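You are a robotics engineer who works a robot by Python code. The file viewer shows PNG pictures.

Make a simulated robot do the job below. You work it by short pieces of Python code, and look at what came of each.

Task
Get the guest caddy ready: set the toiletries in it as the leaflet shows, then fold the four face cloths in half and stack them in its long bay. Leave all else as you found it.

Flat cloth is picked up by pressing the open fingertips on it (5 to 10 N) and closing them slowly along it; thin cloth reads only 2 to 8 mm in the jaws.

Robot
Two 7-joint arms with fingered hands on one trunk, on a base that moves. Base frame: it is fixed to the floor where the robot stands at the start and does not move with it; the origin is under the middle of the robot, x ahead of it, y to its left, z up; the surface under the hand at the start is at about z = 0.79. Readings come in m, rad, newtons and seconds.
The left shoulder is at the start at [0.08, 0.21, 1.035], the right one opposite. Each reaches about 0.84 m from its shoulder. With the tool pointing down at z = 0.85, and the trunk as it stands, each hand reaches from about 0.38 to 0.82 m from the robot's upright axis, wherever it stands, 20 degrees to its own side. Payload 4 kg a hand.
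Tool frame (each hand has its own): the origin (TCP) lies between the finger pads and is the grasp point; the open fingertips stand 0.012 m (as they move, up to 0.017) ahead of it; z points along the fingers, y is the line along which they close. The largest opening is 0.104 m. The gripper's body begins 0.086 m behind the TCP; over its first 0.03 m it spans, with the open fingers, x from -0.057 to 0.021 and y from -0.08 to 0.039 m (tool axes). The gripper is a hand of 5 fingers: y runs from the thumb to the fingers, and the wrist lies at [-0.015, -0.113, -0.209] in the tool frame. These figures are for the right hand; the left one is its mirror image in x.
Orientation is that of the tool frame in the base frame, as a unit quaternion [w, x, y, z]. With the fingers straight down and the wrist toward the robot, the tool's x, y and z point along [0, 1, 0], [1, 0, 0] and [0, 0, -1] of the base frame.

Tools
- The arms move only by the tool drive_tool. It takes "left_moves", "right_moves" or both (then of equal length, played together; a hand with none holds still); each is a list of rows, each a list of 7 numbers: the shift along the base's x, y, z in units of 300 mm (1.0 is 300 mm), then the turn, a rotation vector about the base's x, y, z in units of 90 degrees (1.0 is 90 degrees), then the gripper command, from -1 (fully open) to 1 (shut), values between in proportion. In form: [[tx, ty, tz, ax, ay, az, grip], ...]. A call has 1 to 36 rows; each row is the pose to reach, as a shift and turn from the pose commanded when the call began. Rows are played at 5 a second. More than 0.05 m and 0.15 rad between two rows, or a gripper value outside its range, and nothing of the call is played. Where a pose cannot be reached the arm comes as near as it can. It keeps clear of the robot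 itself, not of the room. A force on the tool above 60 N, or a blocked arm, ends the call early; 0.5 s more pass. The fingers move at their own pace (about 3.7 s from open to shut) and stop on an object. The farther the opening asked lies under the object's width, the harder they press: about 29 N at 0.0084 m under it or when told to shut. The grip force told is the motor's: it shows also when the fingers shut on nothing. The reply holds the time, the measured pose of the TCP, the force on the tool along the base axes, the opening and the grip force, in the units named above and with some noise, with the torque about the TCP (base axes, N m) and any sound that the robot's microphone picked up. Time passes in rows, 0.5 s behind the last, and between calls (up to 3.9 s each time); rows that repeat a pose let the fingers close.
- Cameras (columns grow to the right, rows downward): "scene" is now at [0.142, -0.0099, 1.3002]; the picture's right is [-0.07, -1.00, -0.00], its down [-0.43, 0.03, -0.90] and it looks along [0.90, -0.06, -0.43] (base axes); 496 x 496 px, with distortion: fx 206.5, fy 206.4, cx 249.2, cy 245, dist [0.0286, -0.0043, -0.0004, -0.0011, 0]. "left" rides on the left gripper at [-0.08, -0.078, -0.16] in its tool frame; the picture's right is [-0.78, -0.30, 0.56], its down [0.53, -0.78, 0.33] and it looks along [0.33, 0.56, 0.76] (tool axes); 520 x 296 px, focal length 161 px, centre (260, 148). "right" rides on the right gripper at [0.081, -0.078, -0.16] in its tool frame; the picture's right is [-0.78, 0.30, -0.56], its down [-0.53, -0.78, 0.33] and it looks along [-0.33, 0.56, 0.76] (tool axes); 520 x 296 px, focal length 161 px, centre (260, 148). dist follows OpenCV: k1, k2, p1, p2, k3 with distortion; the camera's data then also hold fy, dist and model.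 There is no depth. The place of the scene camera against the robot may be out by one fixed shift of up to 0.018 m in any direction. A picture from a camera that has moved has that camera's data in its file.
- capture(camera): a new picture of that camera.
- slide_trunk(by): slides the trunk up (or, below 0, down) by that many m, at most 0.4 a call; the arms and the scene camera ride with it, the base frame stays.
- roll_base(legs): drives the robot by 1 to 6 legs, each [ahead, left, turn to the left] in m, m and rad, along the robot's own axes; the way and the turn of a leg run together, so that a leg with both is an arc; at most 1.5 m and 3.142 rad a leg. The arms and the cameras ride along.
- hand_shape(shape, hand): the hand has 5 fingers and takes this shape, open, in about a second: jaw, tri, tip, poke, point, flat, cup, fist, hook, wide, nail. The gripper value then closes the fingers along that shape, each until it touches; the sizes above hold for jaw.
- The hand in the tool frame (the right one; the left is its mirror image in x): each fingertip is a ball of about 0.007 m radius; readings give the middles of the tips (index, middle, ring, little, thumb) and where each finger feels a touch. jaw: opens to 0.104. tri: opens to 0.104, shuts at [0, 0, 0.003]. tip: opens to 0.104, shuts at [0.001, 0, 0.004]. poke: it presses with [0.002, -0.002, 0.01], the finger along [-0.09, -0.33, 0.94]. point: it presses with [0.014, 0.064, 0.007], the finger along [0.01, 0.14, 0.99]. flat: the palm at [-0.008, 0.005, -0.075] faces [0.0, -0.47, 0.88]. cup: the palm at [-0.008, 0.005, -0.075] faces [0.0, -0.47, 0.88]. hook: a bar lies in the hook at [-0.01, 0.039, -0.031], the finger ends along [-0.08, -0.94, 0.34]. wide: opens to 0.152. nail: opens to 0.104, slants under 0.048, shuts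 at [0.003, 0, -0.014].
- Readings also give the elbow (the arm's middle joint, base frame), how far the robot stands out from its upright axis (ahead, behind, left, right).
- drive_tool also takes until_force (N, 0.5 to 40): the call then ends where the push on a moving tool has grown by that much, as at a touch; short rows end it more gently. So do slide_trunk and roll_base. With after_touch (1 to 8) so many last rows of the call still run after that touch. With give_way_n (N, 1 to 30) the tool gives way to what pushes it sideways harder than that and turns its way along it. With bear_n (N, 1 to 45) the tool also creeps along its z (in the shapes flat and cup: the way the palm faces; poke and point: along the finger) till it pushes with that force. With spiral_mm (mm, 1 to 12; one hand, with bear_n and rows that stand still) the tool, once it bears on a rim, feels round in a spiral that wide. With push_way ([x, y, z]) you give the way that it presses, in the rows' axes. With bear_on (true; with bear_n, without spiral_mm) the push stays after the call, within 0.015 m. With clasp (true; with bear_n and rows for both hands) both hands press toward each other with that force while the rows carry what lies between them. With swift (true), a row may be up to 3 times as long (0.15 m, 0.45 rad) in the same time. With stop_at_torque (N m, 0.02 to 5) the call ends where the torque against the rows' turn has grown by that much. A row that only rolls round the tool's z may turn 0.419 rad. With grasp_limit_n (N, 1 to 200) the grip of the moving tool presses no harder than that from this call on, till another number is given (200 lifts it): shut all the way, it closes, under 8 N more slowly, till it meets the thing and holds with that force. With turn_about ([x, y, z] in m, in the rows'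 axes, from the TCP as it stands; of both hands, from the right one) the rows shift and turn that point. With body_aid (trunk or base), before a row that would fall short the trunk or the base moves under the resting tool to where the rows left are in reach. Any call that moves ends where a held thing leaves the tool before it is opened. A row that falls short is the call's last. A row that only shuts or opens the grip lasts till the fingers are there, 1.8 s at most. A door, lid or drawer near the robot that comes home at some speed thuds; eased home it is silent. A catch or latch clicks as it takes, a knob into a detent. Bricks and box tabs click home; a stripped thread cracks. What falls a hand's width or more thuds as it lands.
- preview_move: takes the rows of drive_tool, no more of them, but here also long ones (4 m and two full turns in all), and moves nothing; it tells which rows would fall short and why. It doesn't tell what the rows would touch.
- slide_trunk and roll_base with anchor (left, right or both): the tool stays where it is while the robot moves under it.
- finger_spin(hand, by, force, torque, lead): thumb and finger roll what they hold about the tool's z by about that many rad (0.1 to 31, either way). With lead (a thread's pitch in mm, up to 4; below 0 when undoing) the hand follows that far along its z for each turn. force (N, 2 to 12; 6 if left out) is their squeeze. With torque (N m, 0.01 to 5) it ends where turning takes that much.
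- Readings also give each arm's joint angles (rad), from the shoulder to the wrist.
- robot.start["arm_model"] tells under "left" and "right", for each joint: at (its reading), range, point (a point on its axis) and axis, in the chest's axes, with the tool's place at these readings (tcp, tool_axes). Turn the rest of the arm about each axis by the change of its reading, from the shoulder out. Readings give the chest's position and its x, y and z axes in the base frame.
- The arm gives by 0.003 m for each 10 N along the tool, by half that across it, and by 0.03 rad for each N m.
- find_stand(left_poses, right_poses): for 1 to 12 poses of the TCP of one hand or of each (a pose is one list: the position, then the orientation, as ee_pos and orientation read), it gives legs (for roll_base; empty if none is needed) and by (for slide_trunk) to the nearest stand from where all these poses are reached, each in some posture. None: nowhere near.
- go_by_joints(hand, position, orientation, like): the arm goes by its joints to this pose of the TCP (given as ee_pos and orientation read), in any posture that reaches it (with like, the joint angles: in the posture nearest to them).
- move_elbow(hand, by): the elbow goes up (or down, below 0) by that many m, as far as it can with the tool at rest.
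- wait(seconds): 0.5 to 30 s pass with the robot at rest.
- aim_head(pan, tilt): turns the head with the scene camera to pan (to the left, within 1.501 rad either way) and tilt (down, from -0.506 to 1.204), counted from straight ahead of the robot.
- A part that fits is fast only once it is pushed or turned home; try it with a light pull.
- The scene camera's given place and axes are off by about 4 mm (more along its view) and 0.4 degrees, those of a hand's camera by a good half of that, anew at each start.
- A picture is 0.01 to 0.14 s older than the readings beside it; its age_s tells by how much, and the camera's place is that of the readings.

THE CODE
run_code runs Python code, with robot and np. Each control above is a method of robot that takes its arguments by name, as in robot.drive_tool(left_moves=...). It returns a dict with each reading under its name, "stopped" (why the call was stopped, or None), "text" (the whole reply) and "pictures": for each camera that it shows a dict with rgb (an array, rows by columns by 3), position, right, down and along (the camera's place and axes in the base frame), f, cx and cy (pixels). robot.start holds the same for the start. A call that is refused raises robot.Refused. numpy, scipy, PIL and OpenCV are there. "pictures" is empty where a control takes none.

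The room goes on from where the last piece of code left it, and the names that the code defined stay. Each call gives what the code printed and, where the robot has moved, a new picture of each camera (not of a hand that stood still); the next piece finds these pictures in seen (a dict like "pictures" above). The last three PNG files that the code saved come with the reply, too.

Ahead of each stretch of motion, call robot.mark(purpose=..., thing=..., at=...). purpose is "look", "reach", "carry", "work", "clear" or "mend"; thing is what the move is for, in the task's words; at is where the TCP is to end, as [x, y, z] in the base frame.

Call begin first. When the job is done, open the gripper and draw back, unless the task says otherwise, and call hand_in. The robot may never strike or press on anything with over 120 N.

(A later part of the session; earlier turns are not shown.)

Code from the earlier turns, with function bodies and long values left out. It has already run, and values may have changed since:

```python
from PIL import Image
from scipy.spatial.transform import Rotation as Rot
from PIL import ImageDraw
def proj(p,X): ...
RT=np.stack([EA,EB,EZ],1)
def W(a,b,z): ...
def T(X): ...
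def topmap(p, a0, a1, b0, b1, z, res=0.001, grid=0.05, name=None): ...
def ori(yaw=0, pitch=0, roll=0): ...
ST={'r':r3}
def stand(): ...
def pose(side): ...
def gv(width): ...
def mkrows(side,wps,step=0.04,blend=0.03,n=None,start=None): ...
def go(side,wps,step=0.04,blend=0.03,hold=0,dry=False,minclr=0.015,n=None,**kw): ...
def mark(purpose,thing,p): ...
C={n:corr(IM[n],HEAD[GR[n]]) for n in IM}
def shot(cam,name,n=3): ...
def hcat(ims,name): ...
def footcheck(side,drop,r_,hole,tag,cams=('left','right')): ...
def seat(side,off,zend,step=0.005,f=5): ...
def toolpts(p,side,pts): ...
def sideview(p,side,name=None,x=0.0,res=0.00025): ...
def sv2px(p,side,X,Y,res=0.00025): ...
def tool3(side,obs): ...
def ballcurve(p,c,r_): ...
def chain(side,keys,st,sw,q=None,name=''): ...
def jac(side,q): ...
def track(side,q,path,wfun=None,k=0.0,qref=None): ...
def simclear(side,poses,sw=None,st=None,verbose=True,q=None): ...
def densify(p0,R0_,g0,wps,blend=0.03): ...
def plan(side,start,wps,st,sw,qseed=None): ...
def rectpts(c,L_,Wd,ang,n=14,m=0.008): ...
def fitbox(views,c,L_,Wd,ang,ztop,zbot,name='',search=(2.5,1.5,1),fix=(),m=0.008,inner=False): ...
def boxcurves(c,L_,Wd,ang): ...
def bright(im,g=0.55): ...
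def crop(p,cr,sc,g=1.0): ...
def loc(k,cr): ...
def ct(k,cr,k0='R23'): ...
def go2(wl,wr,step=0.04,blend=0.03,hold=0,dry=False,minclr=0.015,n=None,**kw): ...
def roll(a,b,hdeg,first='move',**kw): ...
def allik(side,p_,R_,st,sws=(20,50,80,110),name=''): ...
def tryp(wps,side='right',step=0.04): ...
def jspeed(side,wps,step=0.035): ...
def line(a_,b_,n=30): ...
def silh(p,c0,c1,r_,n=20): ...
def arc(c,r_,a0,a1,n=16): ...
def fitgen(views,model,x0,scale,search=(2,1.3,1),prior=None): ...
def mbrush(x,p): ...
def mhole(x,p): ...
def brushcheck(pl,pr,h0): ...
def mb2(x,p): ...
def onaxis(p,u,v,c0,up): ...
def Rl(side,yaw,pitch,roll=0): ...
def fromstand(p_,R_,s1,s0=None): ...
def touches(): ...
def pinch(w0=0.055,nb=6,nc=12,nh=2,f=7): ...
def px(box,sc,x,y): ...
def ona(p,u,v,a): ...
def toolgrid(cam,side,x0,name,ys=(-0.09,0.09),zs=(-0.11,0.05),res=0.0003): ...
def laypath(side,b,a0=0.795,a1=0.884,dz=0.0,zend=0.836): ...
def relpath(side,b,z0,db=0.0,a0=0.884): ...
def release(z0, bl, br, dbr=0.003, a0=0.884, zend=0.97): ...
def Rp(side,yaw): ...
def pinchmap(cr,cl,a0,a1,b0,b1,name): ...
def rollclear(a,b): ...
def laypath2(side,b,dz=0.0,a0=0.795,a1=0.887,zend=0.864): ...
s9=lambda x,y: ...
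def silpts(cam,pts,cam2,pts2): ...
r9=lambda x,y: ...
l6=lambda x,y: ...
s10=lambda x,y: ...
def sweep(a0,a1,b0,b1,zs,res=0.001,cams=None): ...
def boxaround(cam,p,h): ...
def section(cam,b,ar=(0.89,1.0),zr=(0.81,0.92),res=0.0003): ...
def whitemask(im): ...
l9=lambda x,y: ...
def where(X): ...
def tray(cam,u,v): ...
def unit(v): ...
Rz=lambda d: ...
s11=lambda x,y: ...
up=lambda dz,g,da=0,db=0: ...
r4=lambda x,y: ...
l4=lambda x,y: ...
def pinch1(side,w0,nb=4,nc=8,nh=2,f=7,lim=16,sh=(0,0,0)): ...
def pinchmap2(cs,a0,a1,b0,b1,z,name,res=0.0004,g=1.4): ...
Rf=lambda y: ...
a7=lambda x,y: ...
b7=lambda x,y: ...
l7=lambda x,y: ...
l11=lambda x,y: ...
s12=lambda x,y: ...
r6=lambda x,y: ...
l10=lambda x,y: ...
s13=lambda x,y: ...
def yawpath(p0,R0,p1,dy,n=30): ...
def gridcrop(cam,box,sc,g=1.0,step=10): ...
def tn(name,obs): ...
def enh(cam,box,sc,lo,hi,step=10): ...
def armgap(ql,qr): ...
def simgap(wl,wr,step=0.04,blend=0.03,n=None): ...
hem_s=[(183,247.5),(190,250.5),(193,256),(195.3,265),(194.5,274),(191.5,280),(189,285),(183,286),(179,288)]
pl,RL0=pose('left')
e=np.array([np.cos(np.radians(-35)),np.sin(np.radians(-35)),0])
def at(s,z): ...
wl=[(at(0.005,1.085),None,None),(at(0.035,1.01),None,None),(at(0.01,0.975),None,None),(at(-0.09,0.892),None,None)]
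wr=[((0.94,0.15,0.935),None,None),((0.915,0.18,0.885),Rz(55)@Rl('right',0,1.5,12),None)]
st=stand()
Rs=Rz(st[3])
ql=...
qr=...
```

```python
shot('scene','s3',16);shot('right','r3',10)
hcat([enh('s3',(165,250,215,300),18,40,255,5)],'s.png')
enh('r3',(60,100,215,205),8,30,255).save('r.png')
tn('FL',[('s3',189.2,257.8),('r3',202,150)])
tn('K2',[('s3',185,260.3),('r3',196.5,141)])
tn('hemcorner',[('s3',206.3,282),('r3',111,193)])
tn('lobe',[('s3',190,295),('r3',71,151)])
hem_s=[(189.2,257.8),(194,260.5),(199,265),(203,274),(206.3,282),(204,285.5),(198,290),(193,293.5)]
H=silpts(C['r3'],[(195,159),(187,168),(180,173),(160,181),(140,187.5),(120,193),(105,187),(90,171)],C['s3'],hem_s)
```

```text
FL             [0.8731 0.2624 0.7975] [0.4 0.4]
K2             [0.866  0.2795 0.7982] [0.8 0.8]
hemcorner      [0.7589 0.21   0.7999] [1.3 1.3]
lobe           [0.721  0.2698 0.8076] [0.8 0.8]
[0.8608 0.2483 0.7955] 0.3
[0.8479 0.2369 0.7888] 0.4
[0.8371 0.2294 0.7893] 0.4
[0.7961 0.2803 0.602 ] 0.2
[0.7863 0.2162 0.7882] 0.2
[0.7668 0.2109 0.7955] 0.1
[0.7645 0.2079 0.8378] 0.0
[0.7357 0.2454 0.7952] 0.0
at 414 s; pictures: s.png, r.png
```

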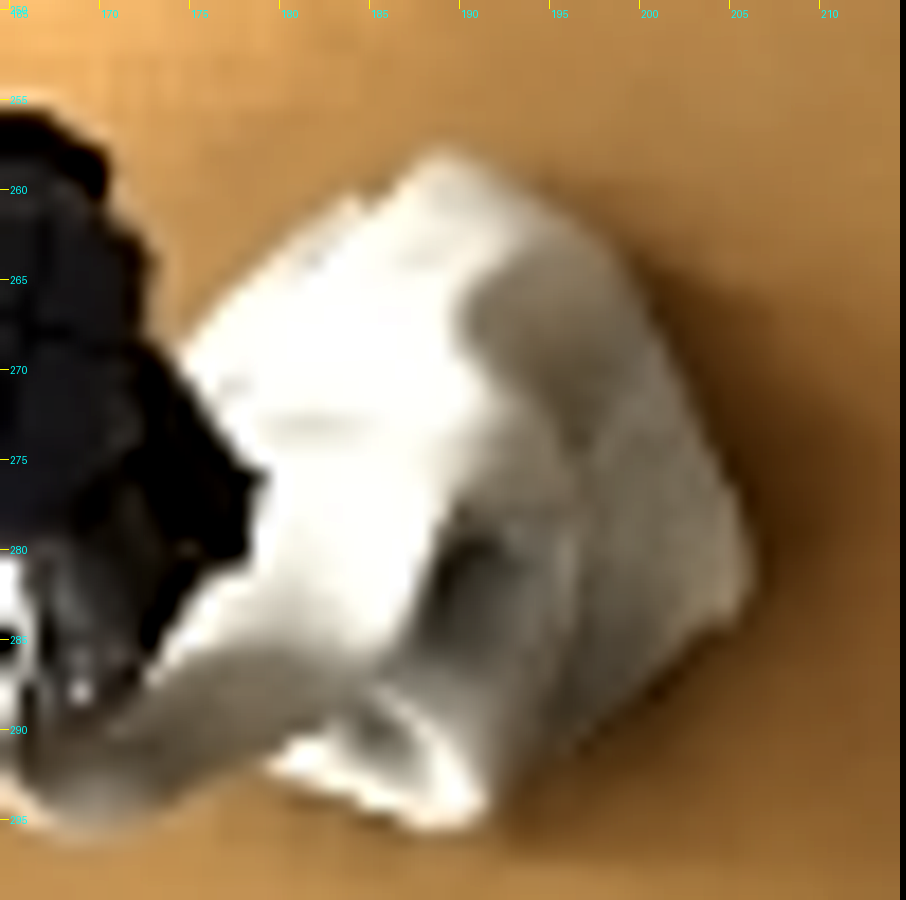

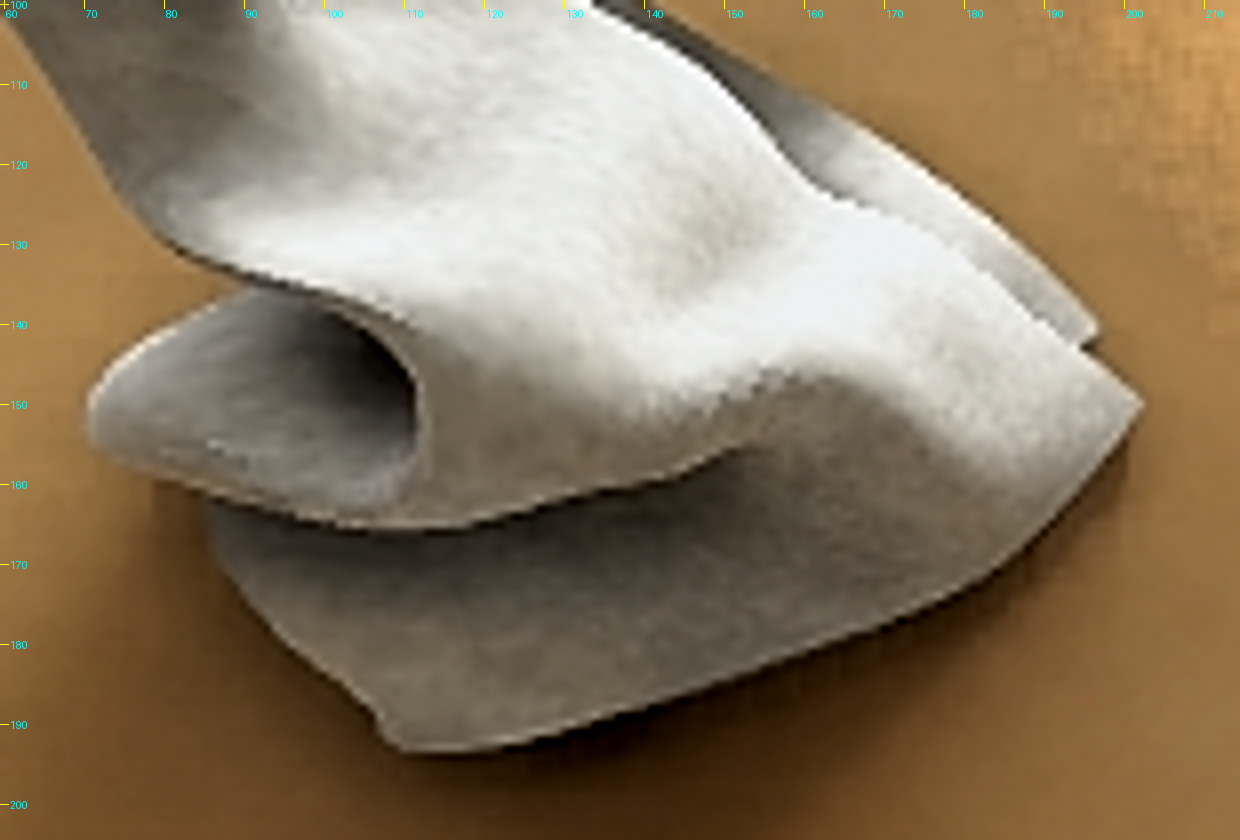

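```python
def onz(cam,u,v,z):
    o,d=tray(C[cam],u,v);return o+d*(z-o[2])/d[2]
for uv in [(202,150),(195,159),(187,168),(180,172.5),(170,177),(160,181),(150,184.5),(140,188),(120,193),(110,193.5)]: print(uv,np.round(onz('r3',*uv,0.794),4))
pl,RL0=pose('left');pr,RR0=pose('right')
Rpin=Rz(38)@Rl('right',0,1.5,12);Q=np.array([0.829,0.243,0.803])
def tiltto(az,deg): # lean the top of the hand toward azimuth az
    ax=np.array([-np.sin(np.radians(az)),np.cos(np.radians(az)),0]);return Rot.from_rotvec(ax*np.radians(deg)).as_matrix()
for tl,dp in [(20,(-0.02,0.015,-0.02)),(30,(-0.02,0.015,-0.02)),(40,(-0.02,0.015,-0.02)),(30,(-0.025,0.025,-0.03))]:
    wl=[(pl+dp,tiltto(100,tl)@RL0,None)];wr=[(Q+(0.01,-0.015,0.045),Rpin,gv(0.036)),(Q,Rpin,None)]
    print(tl,dp);simgap(wl,wr);simclear('left',mkrows('left',wl)[1]);simclear('right',mkrows('right',wr)[1])
def tipsmap(cs,a0,a1,b0,b1,z,name,plans,res=0.0003,g=1.4):
    ims=[]
    for c in cs:
        im=bright(topmap(C[c],a0,a1,b0,b1,z,res=res,grid=0.02),g);d=ImageDraw.Draw(im)
        for side,p,R,w in plans:
            m=1 if side=='right' else -1
            for t in [(0.006*m,w/2+0.007,0.004),(-0.011*m,w/2+0.007,0.004),(0,-w/2-0.008,0.003)]:
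                X=p+R@np.array(t);x=(b1-X[1])/res;y=(a1-X[0])/res;r_=0.007/res;d.ellipse([x-r_,y-r_,x+r_,y+r_],outline=(255,0,0))
        ims.append(im)
    hcat(ims,name)
tipsmap(['s3','r3'],0.70,0.92,0.17,0.37,0.794,'m.png',[('right',Q,Rpin,0.036)],g=1.0)
```

```text
(202, 150) [0.8739 0.2644 0.794 ]
(195, 159) [0.8609 0.2488 0.794 ]
(187, 168) [0.8475 0.2347 0.794 ]
(180, 172.5) [0.8371 0.2287 0.794 ]
(170, 177) [0.8234 0.2237 0.794 ]
(160, 181) [0.8106 0.2198 0.794 ]
(150, 184.5) [0.7986 0.2168 0.794 ]
(140, 188) [0.7873 0.2139 0.794 ]
(120, 193) [0.7664 0.2113 0.794 ]
(110, 193.5) [0.7566 0.2127 0.794 ]
20 (-0.02, 0.015, -0.02)
  arm gap min 0.032 palm-cam at row 5/6; end 0.032 palm-cam
  sim left sw end 80 min clr 0.401 palm (row 0/5), end clr 0.429, err 0.000 q end [ 1.41  0.92 -1.96  1.3   1.91 -1.29 -1.93]
  sim right sw end 125 min clr 0.134 elbow (row 5/6), end clr 0.134, err 0.000 q end [-0.23  1.16 -2.43  0.99  0.05 -0.26  2.26]
30 (-0.02, 0.015, -0.02)
  arm gap min 0.041 palm-cam at row 5/6; end 0.041 palm-cam
  sim left sw end 78 min clr 0.401 palm (row 0/6), end clr 0.439, err 0.000 q end [ 1.43  0.86 -1.91  1.16  2.03 -1.42 -2.12]
  sim right sw end 125 min clr 0.134 elbow (row 5/6), end clr 0.134, err 0.000 q end [-0.23  1.16 -2.43  0.99  0.05 -0.26  2.26]
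40 (-0.02, 0.015, -0.02)
  arm gap min 0.052 palm-cam at row 6/7; end 0.052 palm-cam
  sim left sw end 77 min clr 0.401 palm (row 0/7), end clr 0.451, err 0.000 q end [ 1.4   0.8  -1.85  0.98  2.13 -1.56 -2.3 ]
  sim right sw end 125 min clr 0.134 elbow (row 5/6), end clr 0.134, err 0.000 q end [-0.23  1.16 -2.43  0.99  0.05 -0.26  2.26]
30 (-0.025, 0.025, -0.03)
  arm gap min 0.054 palm-cam at row 5/6; end 0.054 palm-cam
  sim left sw end 79 min clr 0.402 palm (row 0/6), end clr 0.449, err 0.000 q end [ 1.43  0.85 -1.91  1.11  2.03 -1.43 -2.17]
  sim right sw end 125 min clr 0.134 elbow (row 5/6), end clr 0.134, err 0.000 q end [-0.23  1.16 -2.43  0.99  0.05 -0.26  2.26]
at 414 s; pictures: m.png
```

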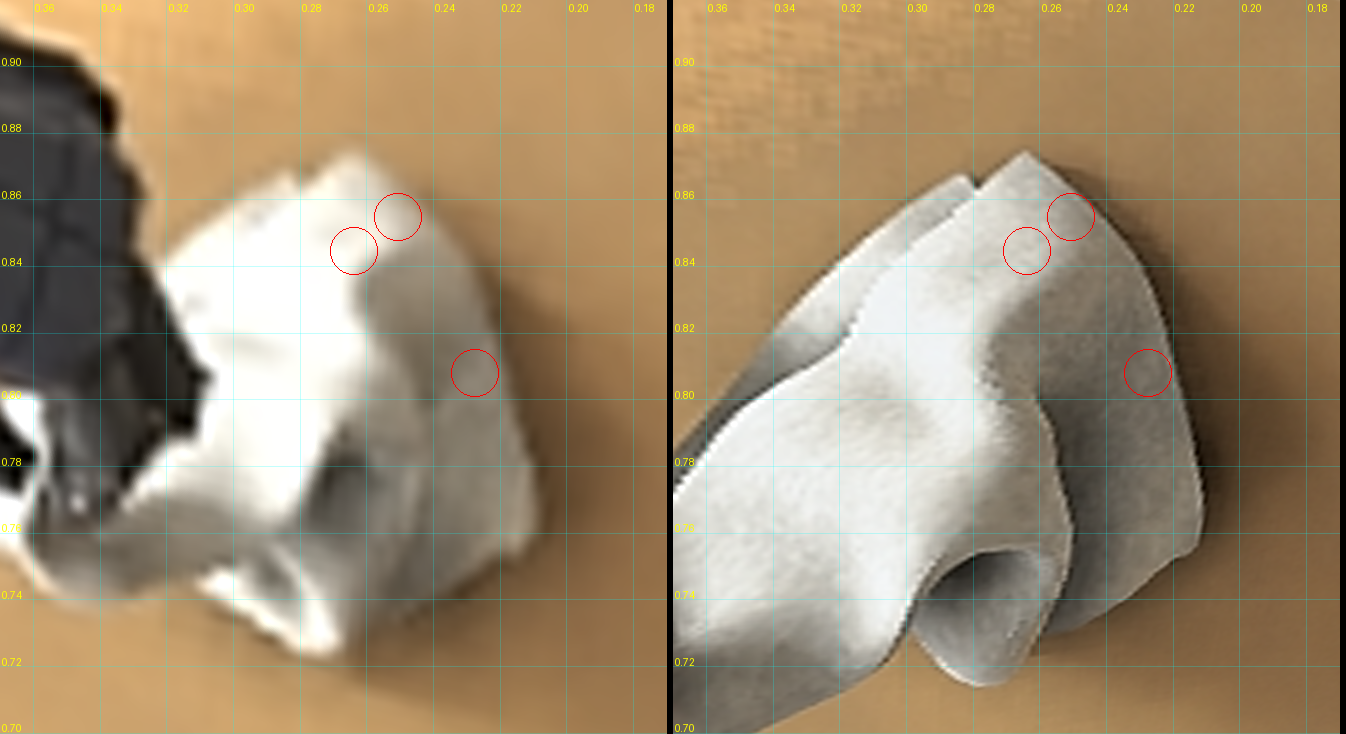

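```python
wl=[(pl+(-0.02,0.016,-0.02),tiltto(100,28)@RL0,None)];wr=[(Q+(0.006,-0.010,0.04),Rpin,gv(0.036))]
mark('mend','white face cloth',Q)
go2(wl,wr,step=0.025,hold=1)
shot('scene','s4',8);shot('right','r4',8)
gridcrop('r4',(100,60,340,260),5,1.0,20).save('r.png')
tipsmap(['s4','r4'],0.70,0.92,0.17,0.37,0.794,'m.png',[('right',Q,Rpin,0.036)],g=1.0)
```

```text
sim left sw end 78 min clr 0.400 palm (row 0/8), end clr 0.438, err 0.000 q end [ 1.43  0.87 -1.91  1.19  2.   -1.39 -2.09]
  sim right sw end 129 min clr 0.163 fore (row 5/8), end clr 0.163, err 0.000 q end [-0.18  1.3  -2.47  1.14  0.11 -0.29  2.26]
t 415.7 stand [ 0.398  0.111  1.347 -1.324] stopped None
  left [0.7261 0.342  0.8723] ypr [-101.    21.4    1.6] w 0.0044 ff 16.1 F [ 0.5 -0.8  0.9] sw 78 clr 0.439 palm q [ 1.43  0.87 -1.91  1.19  2.   -1.4  -2.08]
  right [0.8347 0.2326 0.8423] ypr [38.1  1.4 11.6] w 0.0369 ff 0.0 F [ 0.2 -1.  -1.2] sw 129 clr 0.165 fore q [-0.19  1.3  -2.47  1.15  0.13 -0.3   2.24]
at 416 s; pictures: scene, right, left, r.png, m.png
```

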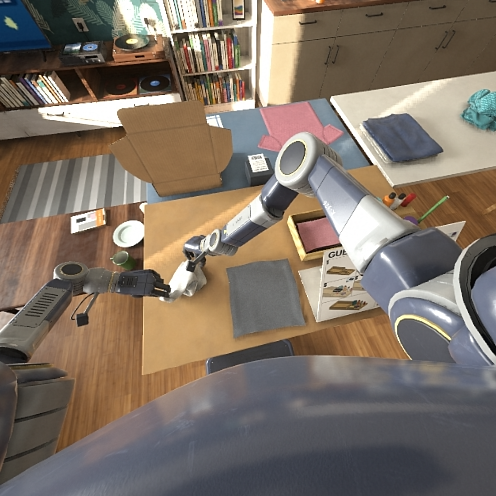

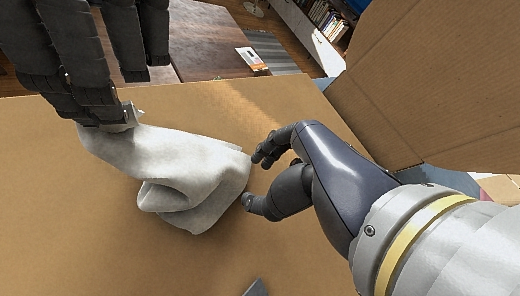

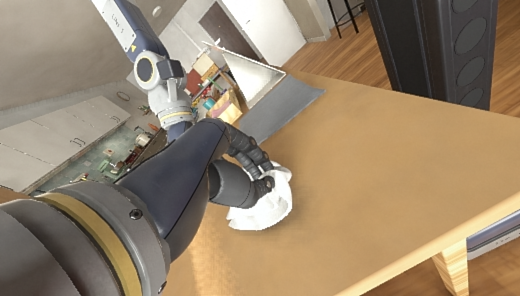

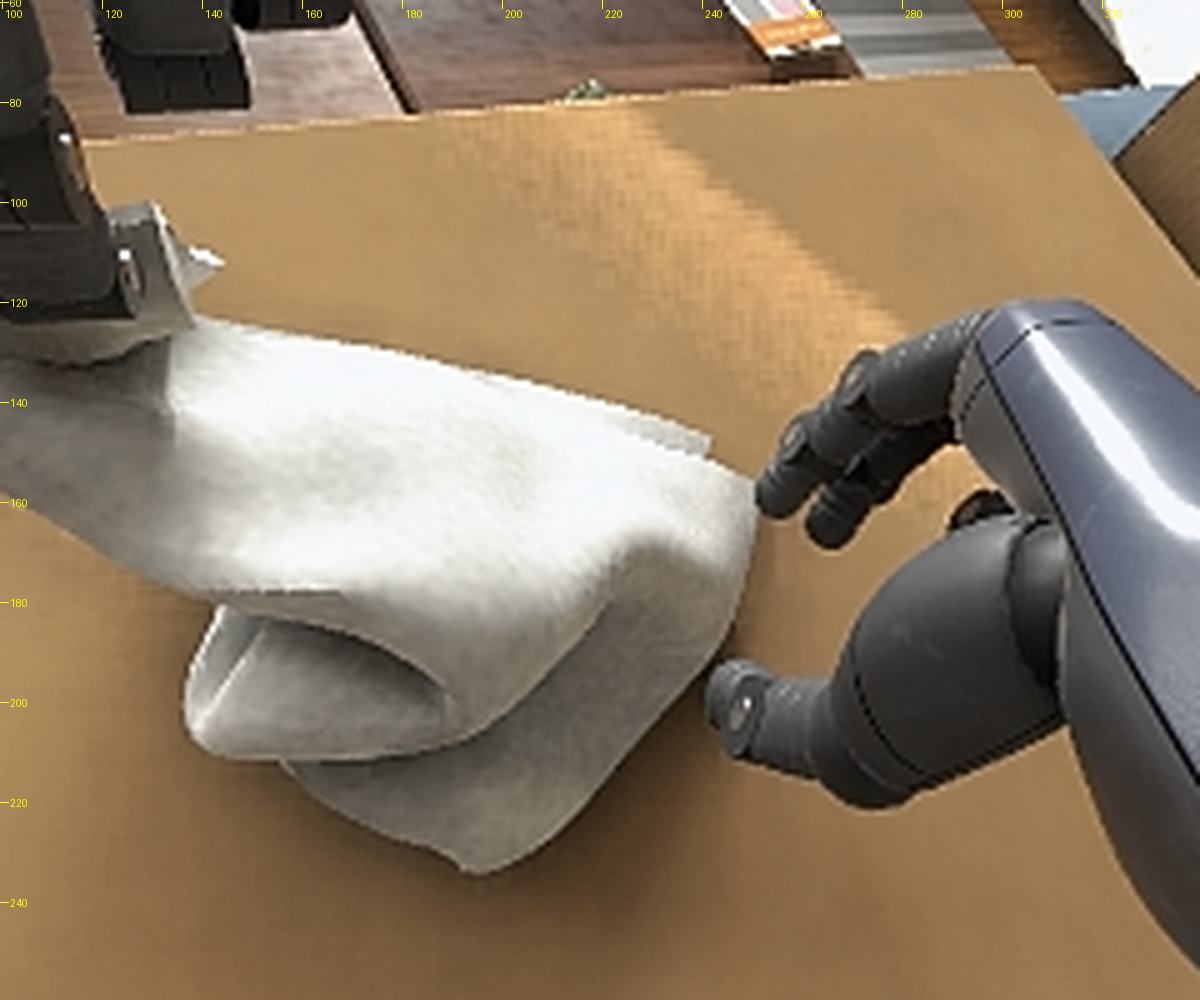

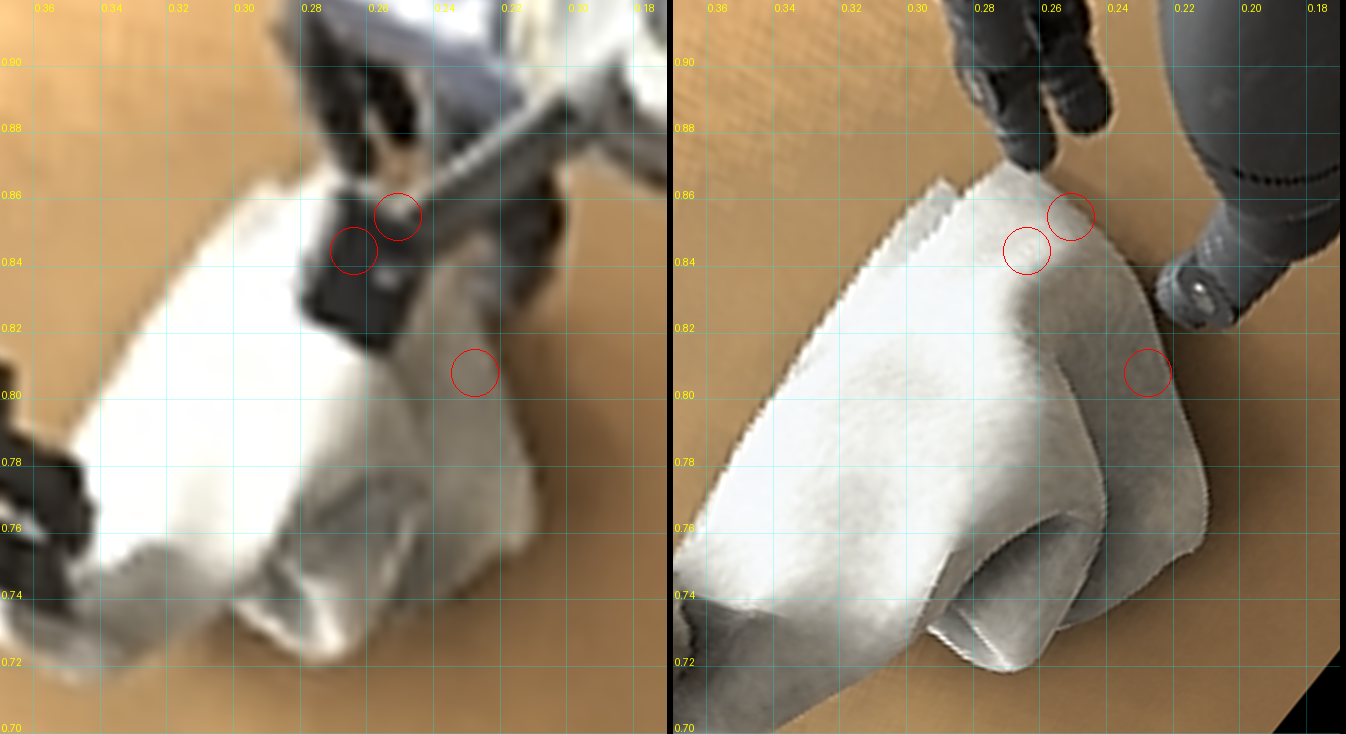

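```python
Q=np.array([0.8275,0.2435,0.812])
go('right',[(Q,Rpin,None)],step=0.014)
pinch1('right',0.036,nb=4,nc=8,nh=2,f=6.5,lim=14)
shot('scene','s5',8);shot('right','r5',8)
gridcrop('r5',(100,60,340,260),5,1.0,20).save('r.png')
```

```text
sim right sw end 125 min clr 0.142 elbow (row 3/4), end clr 0.142, err 0.000 q end [-0.22  1.19 -2.43  1.03  0.08 -0.28  2.24]
t 417.0 stand [ 0.398  0.111  1.347 -1.319] stopped None
  right [0.8287 0.244  0.813 ] ypr [38.2  1.6 12. ] w 0.0369 ff 0.1 F [ 0.8  0.2 -1.8] sw 120 clr 0.131 elbow q [-0.19  1.16 -2.37  1.03  0.15 -0.29  2.09]
t 421.0 stand [ 0.398  0.111  1.347 -1.319] stopped None
  right [0.8302 0.2473 0.804 ] ypr [38.   2.2 11.8] w 0.0146 ff 13.9 F [ 2.6 -0.3  8.2] sw 118 clr 0.119 elbow q [-0.2   1.12 -2.34  0.98  0.12 -0.28  2.07]
[[0.0077, 0.0135, 0.0027], [-0.0089, 0.0151, 0.002], [-0.0249, -0.0042, -0.0653], [-0.0364, -0.005, -0.0697], [0.0019, -0.0067, 0.001]]
at 421 s; pictures: scene, right, r.png
```

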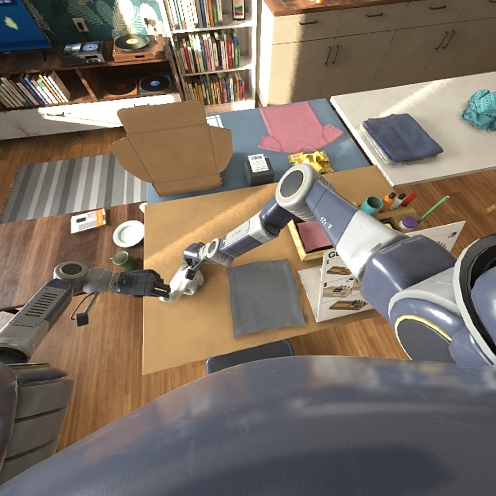

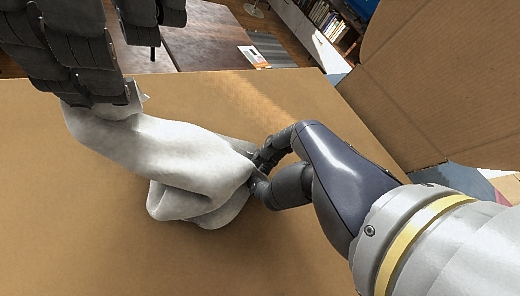

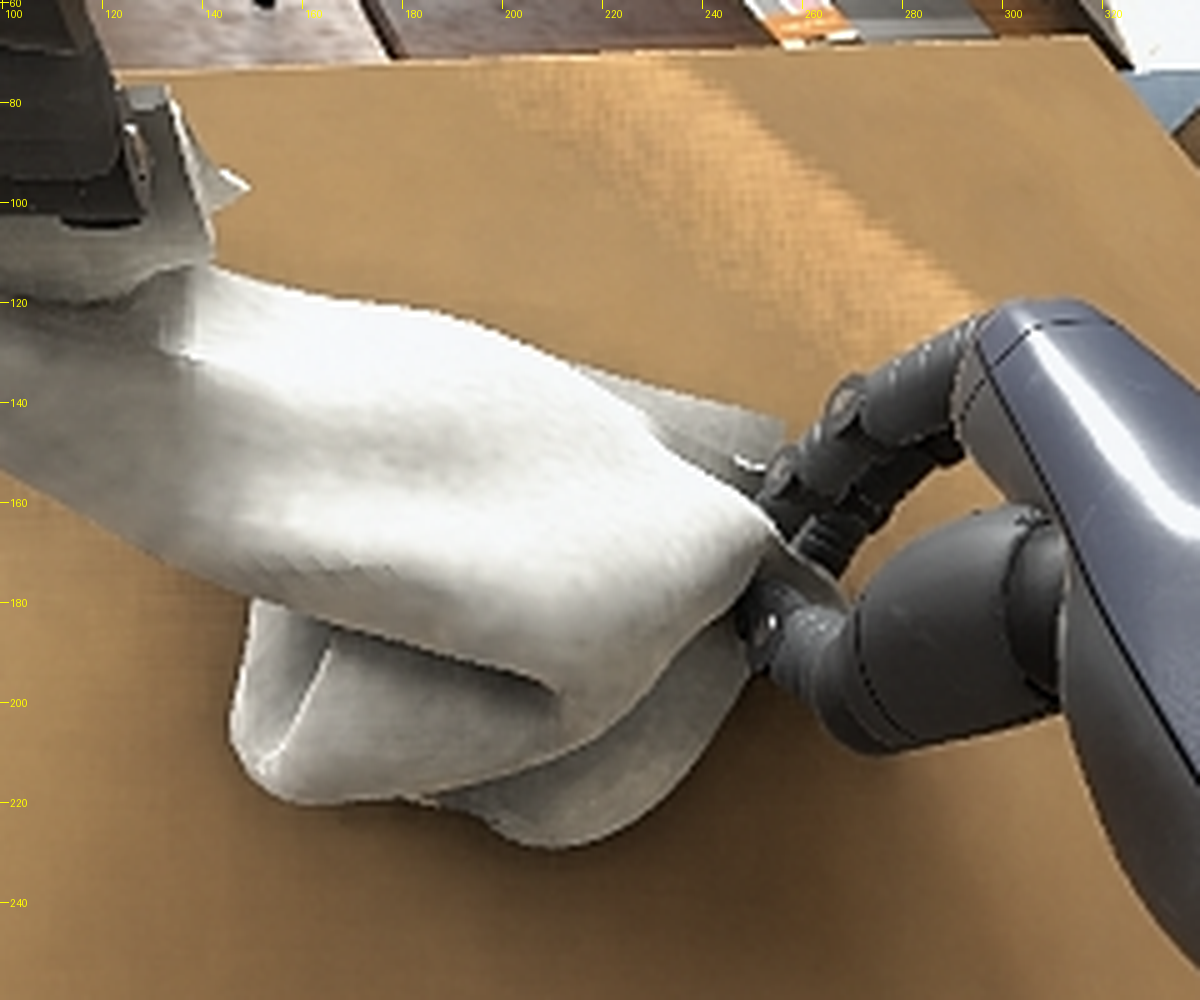

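```python
pl,RL0=pose('left');pr,RR0=pose('right')
mark('mend','white face cloth',(0.76,0.19,1.06))
go('right',[(pr+(0,0,0.025),None,None)],step=0.008,hold=1,grasp_limit_n=16)
print(ST['r']['right_fingertips'])
shot('right','r6',4)
gridcrop('r6',(100,60,340,260),4,1.0,20).save('r.png')
```

```text
sim right sw end 121 min clr 0.120 elbow (row 0/5), end clr 0.141, err 0.000 q end [-0.18  1.2  -2.37  1.08  0.18 -0.31  2.07]
t 422.5 stand [ 0.398  0.111  1.348 -1.319] stopped None
  right [0.8263 0.246  0.8248] ypr [38.2  1.6 11.9] w 0.0117 ff 16.2 F [-0.4 -1.5 -2.2] sw 119 clr 0.135 elbow q [-0.17  1.18 -2.34  1.08  0.22 -0.31  2.  ]
[[0.01, 0.0128, 0.0043], [-0.0098, 0.0123, 0.0024], [-0.0249, -0.0042, -0.0653], [-0.0364, -0.005, -0.0697], [0.0019, -0.0067, 0.001]]
at 423 s; pictures: scene, right, r.png
```

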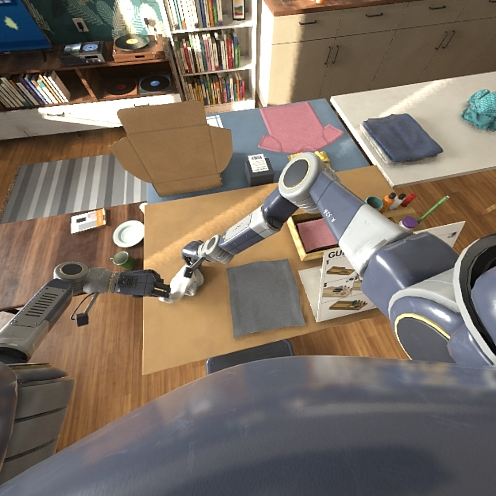

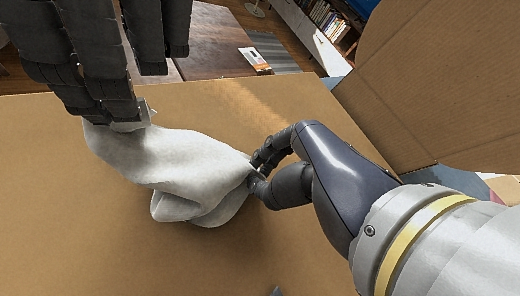

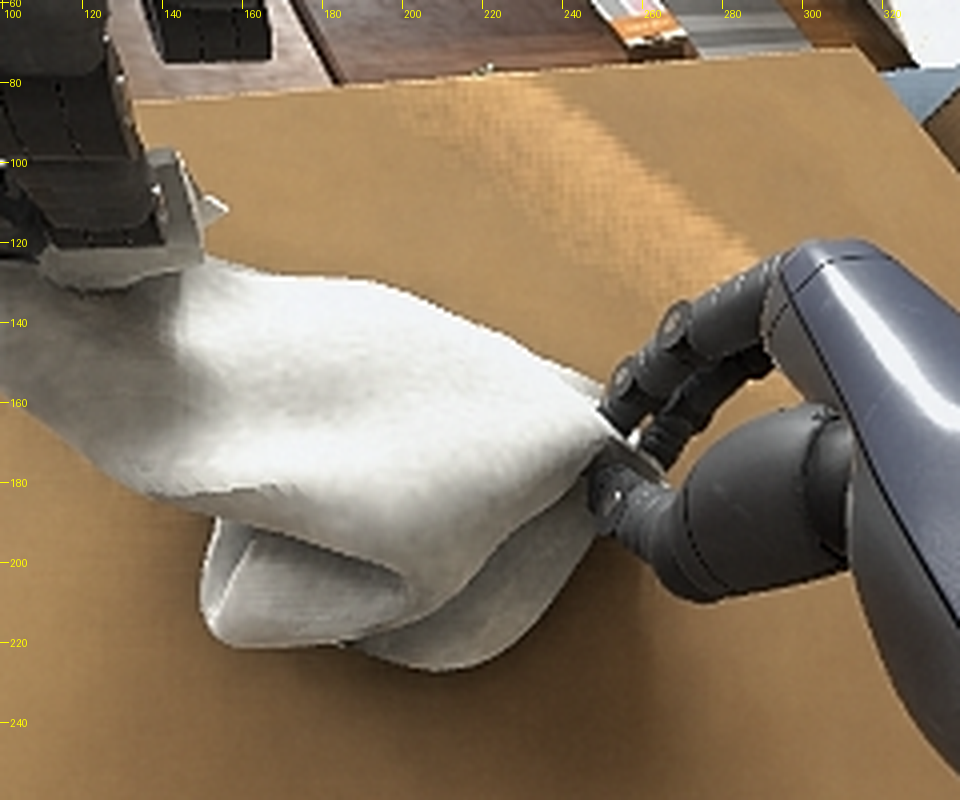

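```python
pl,RL0=pose('left');pr,RR0=pose('right')
RLh=ori(-95,8,0);RRh=Rz(8)@Rl('right',0,0,14)
wl=[((0.722,0.356,0.95),ori(-98,16,1),None),((0.70,0.376,1.065),RLh,None)]
wr=[((0.80,0.222,0.93),Rz(28)@Rl('right',0,1,13),None),((0.70,0.191,1.065),RRh,None)]
simgap(wl,wr,step=0.022)
a_=mkrows('left',wl,0.022,0.03,16)[1];b_=mkrows('right',wr,0.022,0.03,16)[1];print(np.round([np.linalg.norm(x[0]-y[0]) for x,y in zip(a_,b_)],3))
go2(wl,wr,step=0.022,n=16,dry=True)
```

```text
arm gap min 0.050 palm-cam at row 0/15; end 0.104 palm-palm
[0.147 0.147 0.148 0.15  0.152 0.154 0.156 0.157 0.159 0.162 0.165 0.169 0.173 0.178 0.183 0.185]
  sim left sw end 83 min clr 0.438 palm (row 2/16), end clr 0.453, err 0.000 q end [ 1.66  1.31 -1.73  1.86  2.06 -1.4  -1.51]
  sim right sw end 108 min clr 0.139 elbow (row 0/16), end clr 0.258, err 0.000 q end [-0.07  1.67 -2.02  2.12  0.72 -1.33  2.36]
  preview: 16 rows every row is in reach
left fingertips at the last pose, as now bent (base frame): [[0.767, 0.154, 1.063], [0.783, 0.15, 1.063], [0.806, 0.165, 1.13], [0.818, 0.162, 1.134], [0.778, 0.167, 1.062]]
right fingertips at the last pose, as now bent (base frame): [[0.74, -0.009, 1.064], [0.737, -0.026, 1.06], [0.716, -0.055, 1.122], [0.713, -0.068, 1.124], [0.719, -0.013, 1.065]]
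  NOT MOVED
at 423 s; pictures: scene
```

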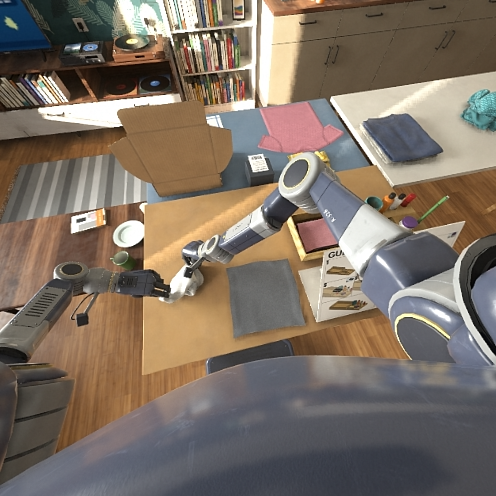

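```python
wl[-1]=((0.70,0.373,1.065),RLh,None);wr[-1]=((0.70,0.193,1.065),RRh,None)
mark('mend','white face cloth',(0.70,0.193,1.065))
go2(wl,wr,step=0.022,n=16,hold=2)
shot('scene','s7',6);shot('right','r7',4);shot('left','l7',4)
gridcrop('s7',(80,200,260,380),5).save('s.png')
hcat([gridcrop('r7',(0,0,340,296),3,1.0,20),gridcrop('l7',(180,0,520,296),3,1.2,20)],'r.png')
```

```text
sim left sw end 83 min clr 0.438 palm (row 2/16), end clr 0.450, err 0.000 q end [ 1.66  1.31 -1.73  1.86  2.06 -1.39 -1.5 ]
  sim right sw end 108 min clr 0.139 elbow (row 0/16), end clr 0.259, err 0.000 q end [-0.08  1.67 -2.01  2.11  0.72 -1.33  2.36]
t 426.2 stand [ 0.397  0.111  1.346 -1.319] stopped None
  left [0.7006 0.3731 1.0653] ypr [-95.4   8.3  -0. ] w 0.0044 ff 16.2 F [-0.8 -0.4 -1. ] sw 83 clr 0.452 palm q [ 1.66  1.32 -1.73  1.86  2.07 -1.4  -1.51]
  right [0.7003 0.1936 1.0657] ypr [ 8.1 -0.2 14.2] w 0.0114 ff 16.3 F [-0.6  0.6 -2.3] sw 98 clr 0.219 elbow q [-0.02  1.53 -1.91  2.11  0.67 -1.44  2.23]
at 427 s; pictures: scene, right, left, s.png
```

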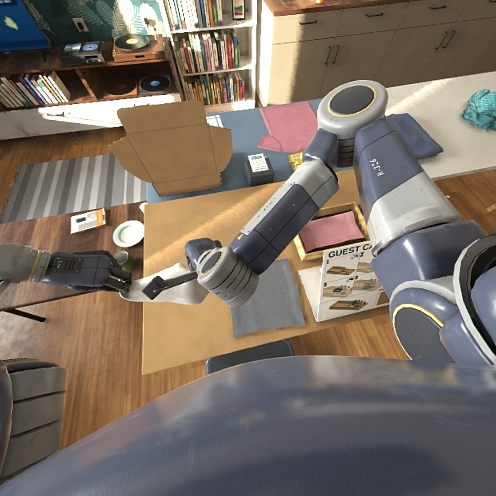

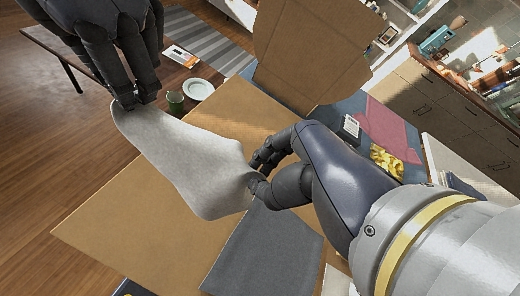

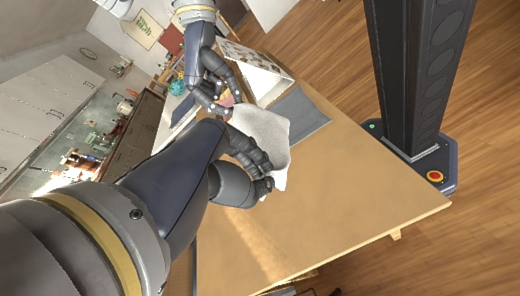

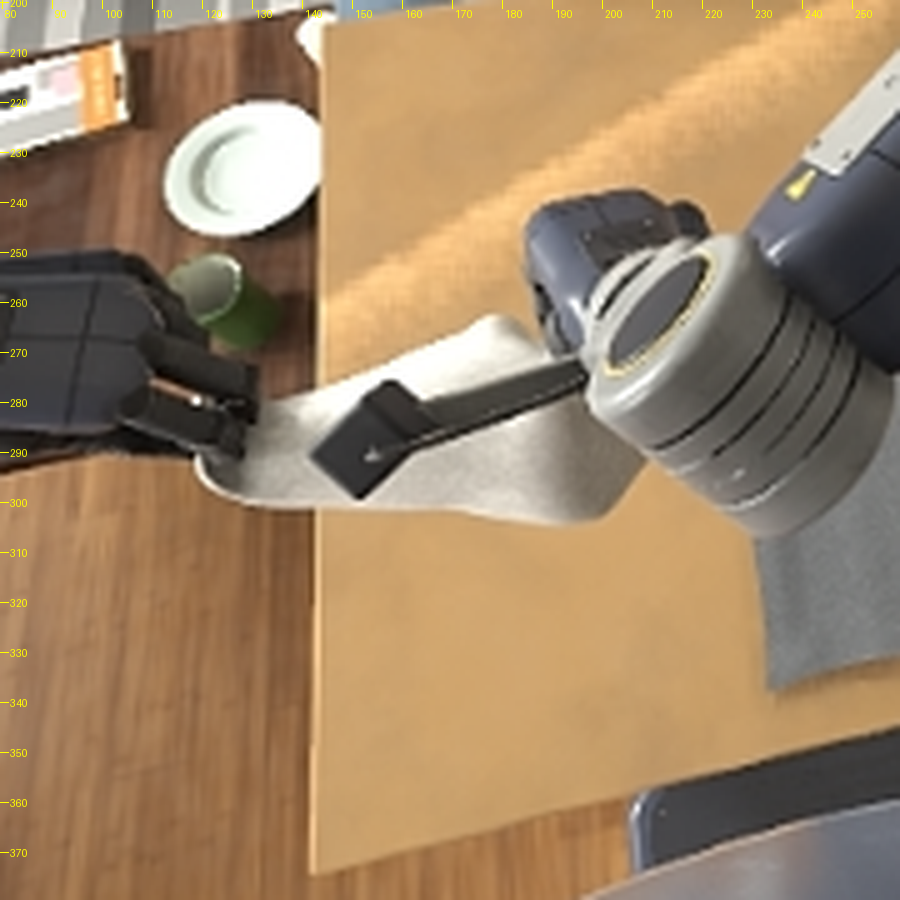

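```python
gridcrop('r7',(95,70,295,240),6,1.0,10).save('r.png')
gridcrop('l7',(200,80,310,215),8,1.8,10).save('l.png')
print(T(C['r7']['position']),T(C['l7']['position']),T(C['s7']['position']))
```

```text
[0.6177 0.2205 1.2415] [0.6296 0.4794 1.2105] [0.501  0.1022 1.5517]
at 427 s; pictures: r.png, l.png
```

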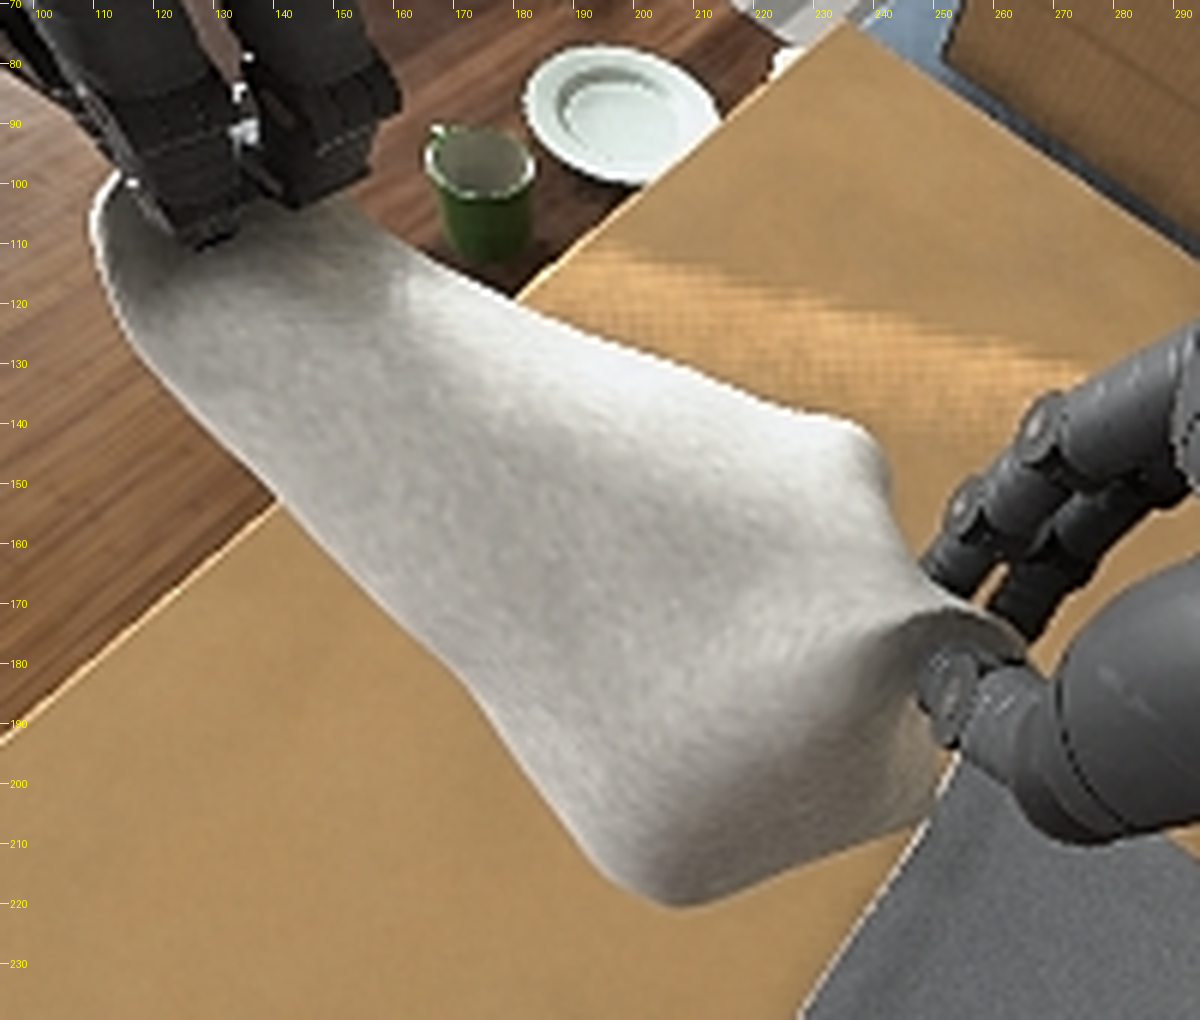

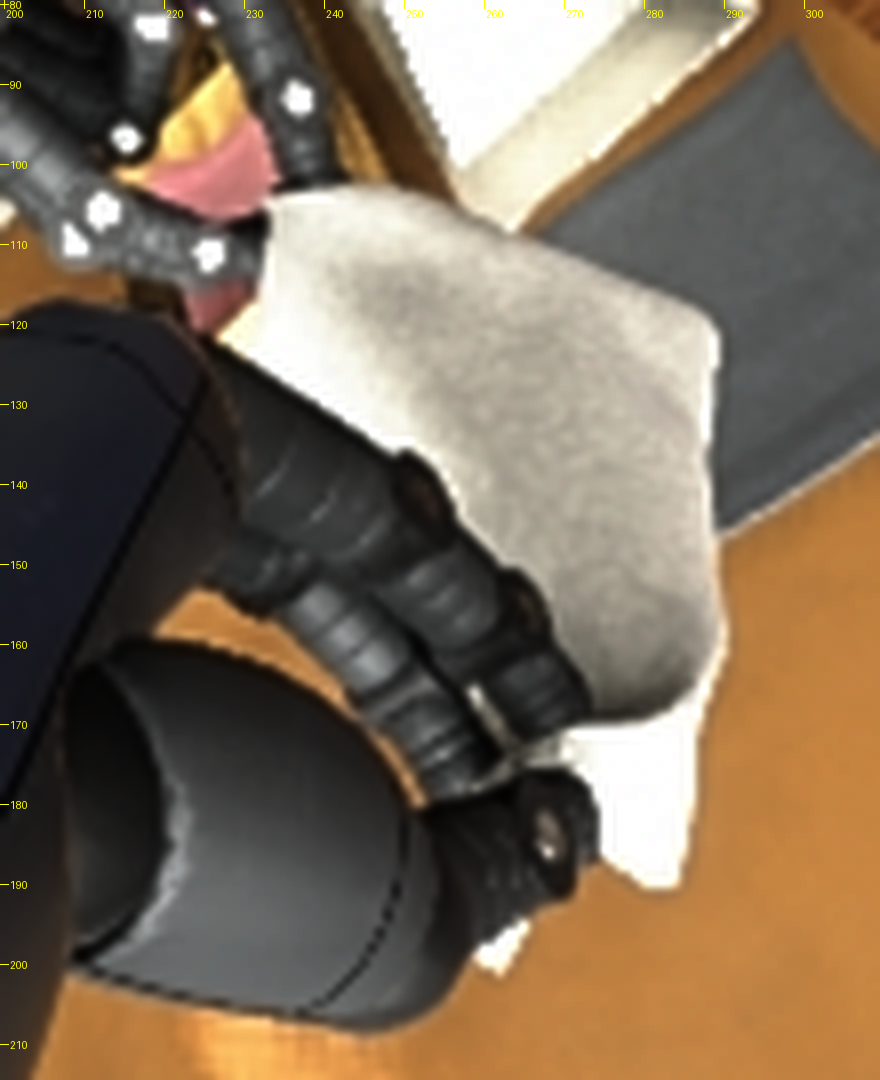

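```python
tn('near bulge',[('s7',196,304),('r7',205,220),('l7',289,120)])
tn('far bulge',[('s7',179,262),('r7',238,141)])
tn('left flap',[('l7',284,190),('s7',121,296)])
for X in [(0.70,0.39,0.85),(0.68,0.39,0.85),(0.72,0.39,0.85),(0.70,0.35,0.85),(0.70,0.30,0.85),(0.70,0.2,0.85),(0.70,0.17,0.85),(0.70,0.39,0.95)]:
    print(X,[np.round(proj(C[c],W(*X))[0]) for c in ('s7','r7','l7')])
# visual hull: free where a camera sees bare table
import cv2
def tablemask(c):
    x=C[c]['rgb'].astype(float);r,g,b=x[...,0],x[...,1],x[...,2]
    return ((r-b)/(r+1)>0.33)&(r>70)
A_,B_,Z_=np.meshgrid(np.arange(0.58,0.84,0.004),np.arange(0.10,0.44,0.004),np.arange(0.80,1.08,0.02),indexing='ij')
Pts=np.stack([A_,B_,Z_],-1).reshape(-1,3);Pw=Pts@RT.T
occ=np.ones(len(Pts),bool)
for c in ('s7','r7','l7'):
    uv=np.round(proj(C[c],Pw)).astype(int);m=tablemask(c);ok=(uv[:,0]>=0)&(uv[:,0]<m.shape[1])&(uv[:,1]>=0)&(uv[:,1]<m.shape[0])
    f=np.zeros(len(Pts),bool);f[ok]=m[uv[ok,1],uv[ok,0]];occ&=~f
occ=occ.reshape(A_.shape);ims=[]
for k in range(1,occ.shape[2],2):
    im=Image.fromarray((occ[::-1,::-1,k]*200+30).astype(np.uint8)).resize((85*3,65*3),Image.NEAREST).convert('RGB');d=ImageDraw.Draw(im);d.text((2,2),'z=%.2f'%Z_[0,0,k],fill=(255,0,0))
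    for a,b in ((0.70,0.373),(0.70,0.193)): x=(0.44-b)/0.004*3;y=(0.84-a)/0.004*3;d.ellipse([x-3,y-3,x+3,y+3],fill=(255,0,0))
    ims.append(im)
hcat(ims,'m.png')
```

```text
near bulge     [0.6427 0.2178 0.9702] [2.7 3.2 2.5]
far bulge      [0.7462 0.2379 1.0403] [0.2 0.2]
left flap      [0.6912 0.3843 1.035 ] [1.4 1.4]
(0.7, 0.39, 0.85) [array([151., 306.]), array([149., 159.]), array([328., 220.])]
(0.68, 0.39, 0.85) [array([151., 313.]), array([141., 166.]), array([337., 215.])]
(0.72, 0.39, 0.85) [array([151., 300.]), array([156., 152.]), array([319., 224.])]
(0.7, 0.35, 0.85) [array([163., 304.]), array([164., 169.]), array([317., 202.])]
(0.7, 0.3, 0.85) [array([178., 300.]), array([184., 181.]), array([306., 183.])]
(0.7, 0.2, 0.85) [array([208., 293.]), array([222., 204.]), array([289., 154.])]
(0.7, 0.17, 0.85) [array([217., 291.]), array([233., 211.]), array([285., 147.])]
(0.7, 0.39, 0.95) [array([136., 300.]), array([136., 136.]), array([308., 210.])]
at 427 s; pictures: m.png
```

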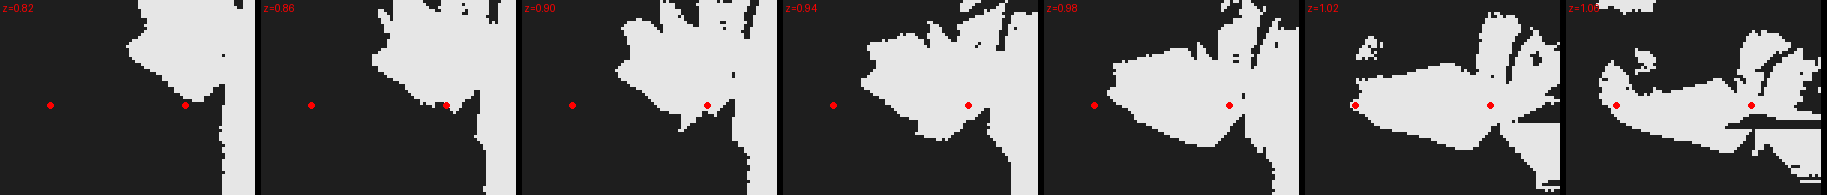

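```python
K2=onz('r4',241.5,147.5,0.797);print('K2 before',K2,'after pinch',onz('r5',256,143,0.797))
for c in ('r5','r6'): print(c,np.round(proj(C[c],W(*K2))[0],1),np.round(proj(C[c],W(*onz('r5',256,143,0.797)))[0],1))
hcat([enh(c,(215,125,285,200),8,20,255) for c in ('r4','r5','r6')],'m.png')
shot('right','r7',16);shot('left','l7',16)
hcat([enh('r7',(200,125,290,230),9,0,230),enh('l7',(205,85,265,145),14,0,255)],'r.png')
print(ST['r']['right_fingertips'],{k:v for k,v in ST['r'].items() if 'feel' in k or 'touch' in k or 'contact' in k})
```

```text
K2 before [0.864  0.2879 0.797 ] after pinch [0.8621 0.2891 0.797 ]
r5 [257.5 143.3] [256. 143.]
r6 [253.9 148.2] [252.5 148. ]
[[0.0089, 0.0117, 0.0034], [-0.0098, 0.0123, 0.0024], [-0.0249, -0.0042, -0.0653], [-0.0364, -0.005, -0.0697], [0.0002, -0.0072, 0.0013]] {'left_contact_force': [-0.9, -0.2, -1.0], 'right_contact_force': [-0.4, 0.7, -2.3]}
at 427 s; pictures: m.png, r.png
```

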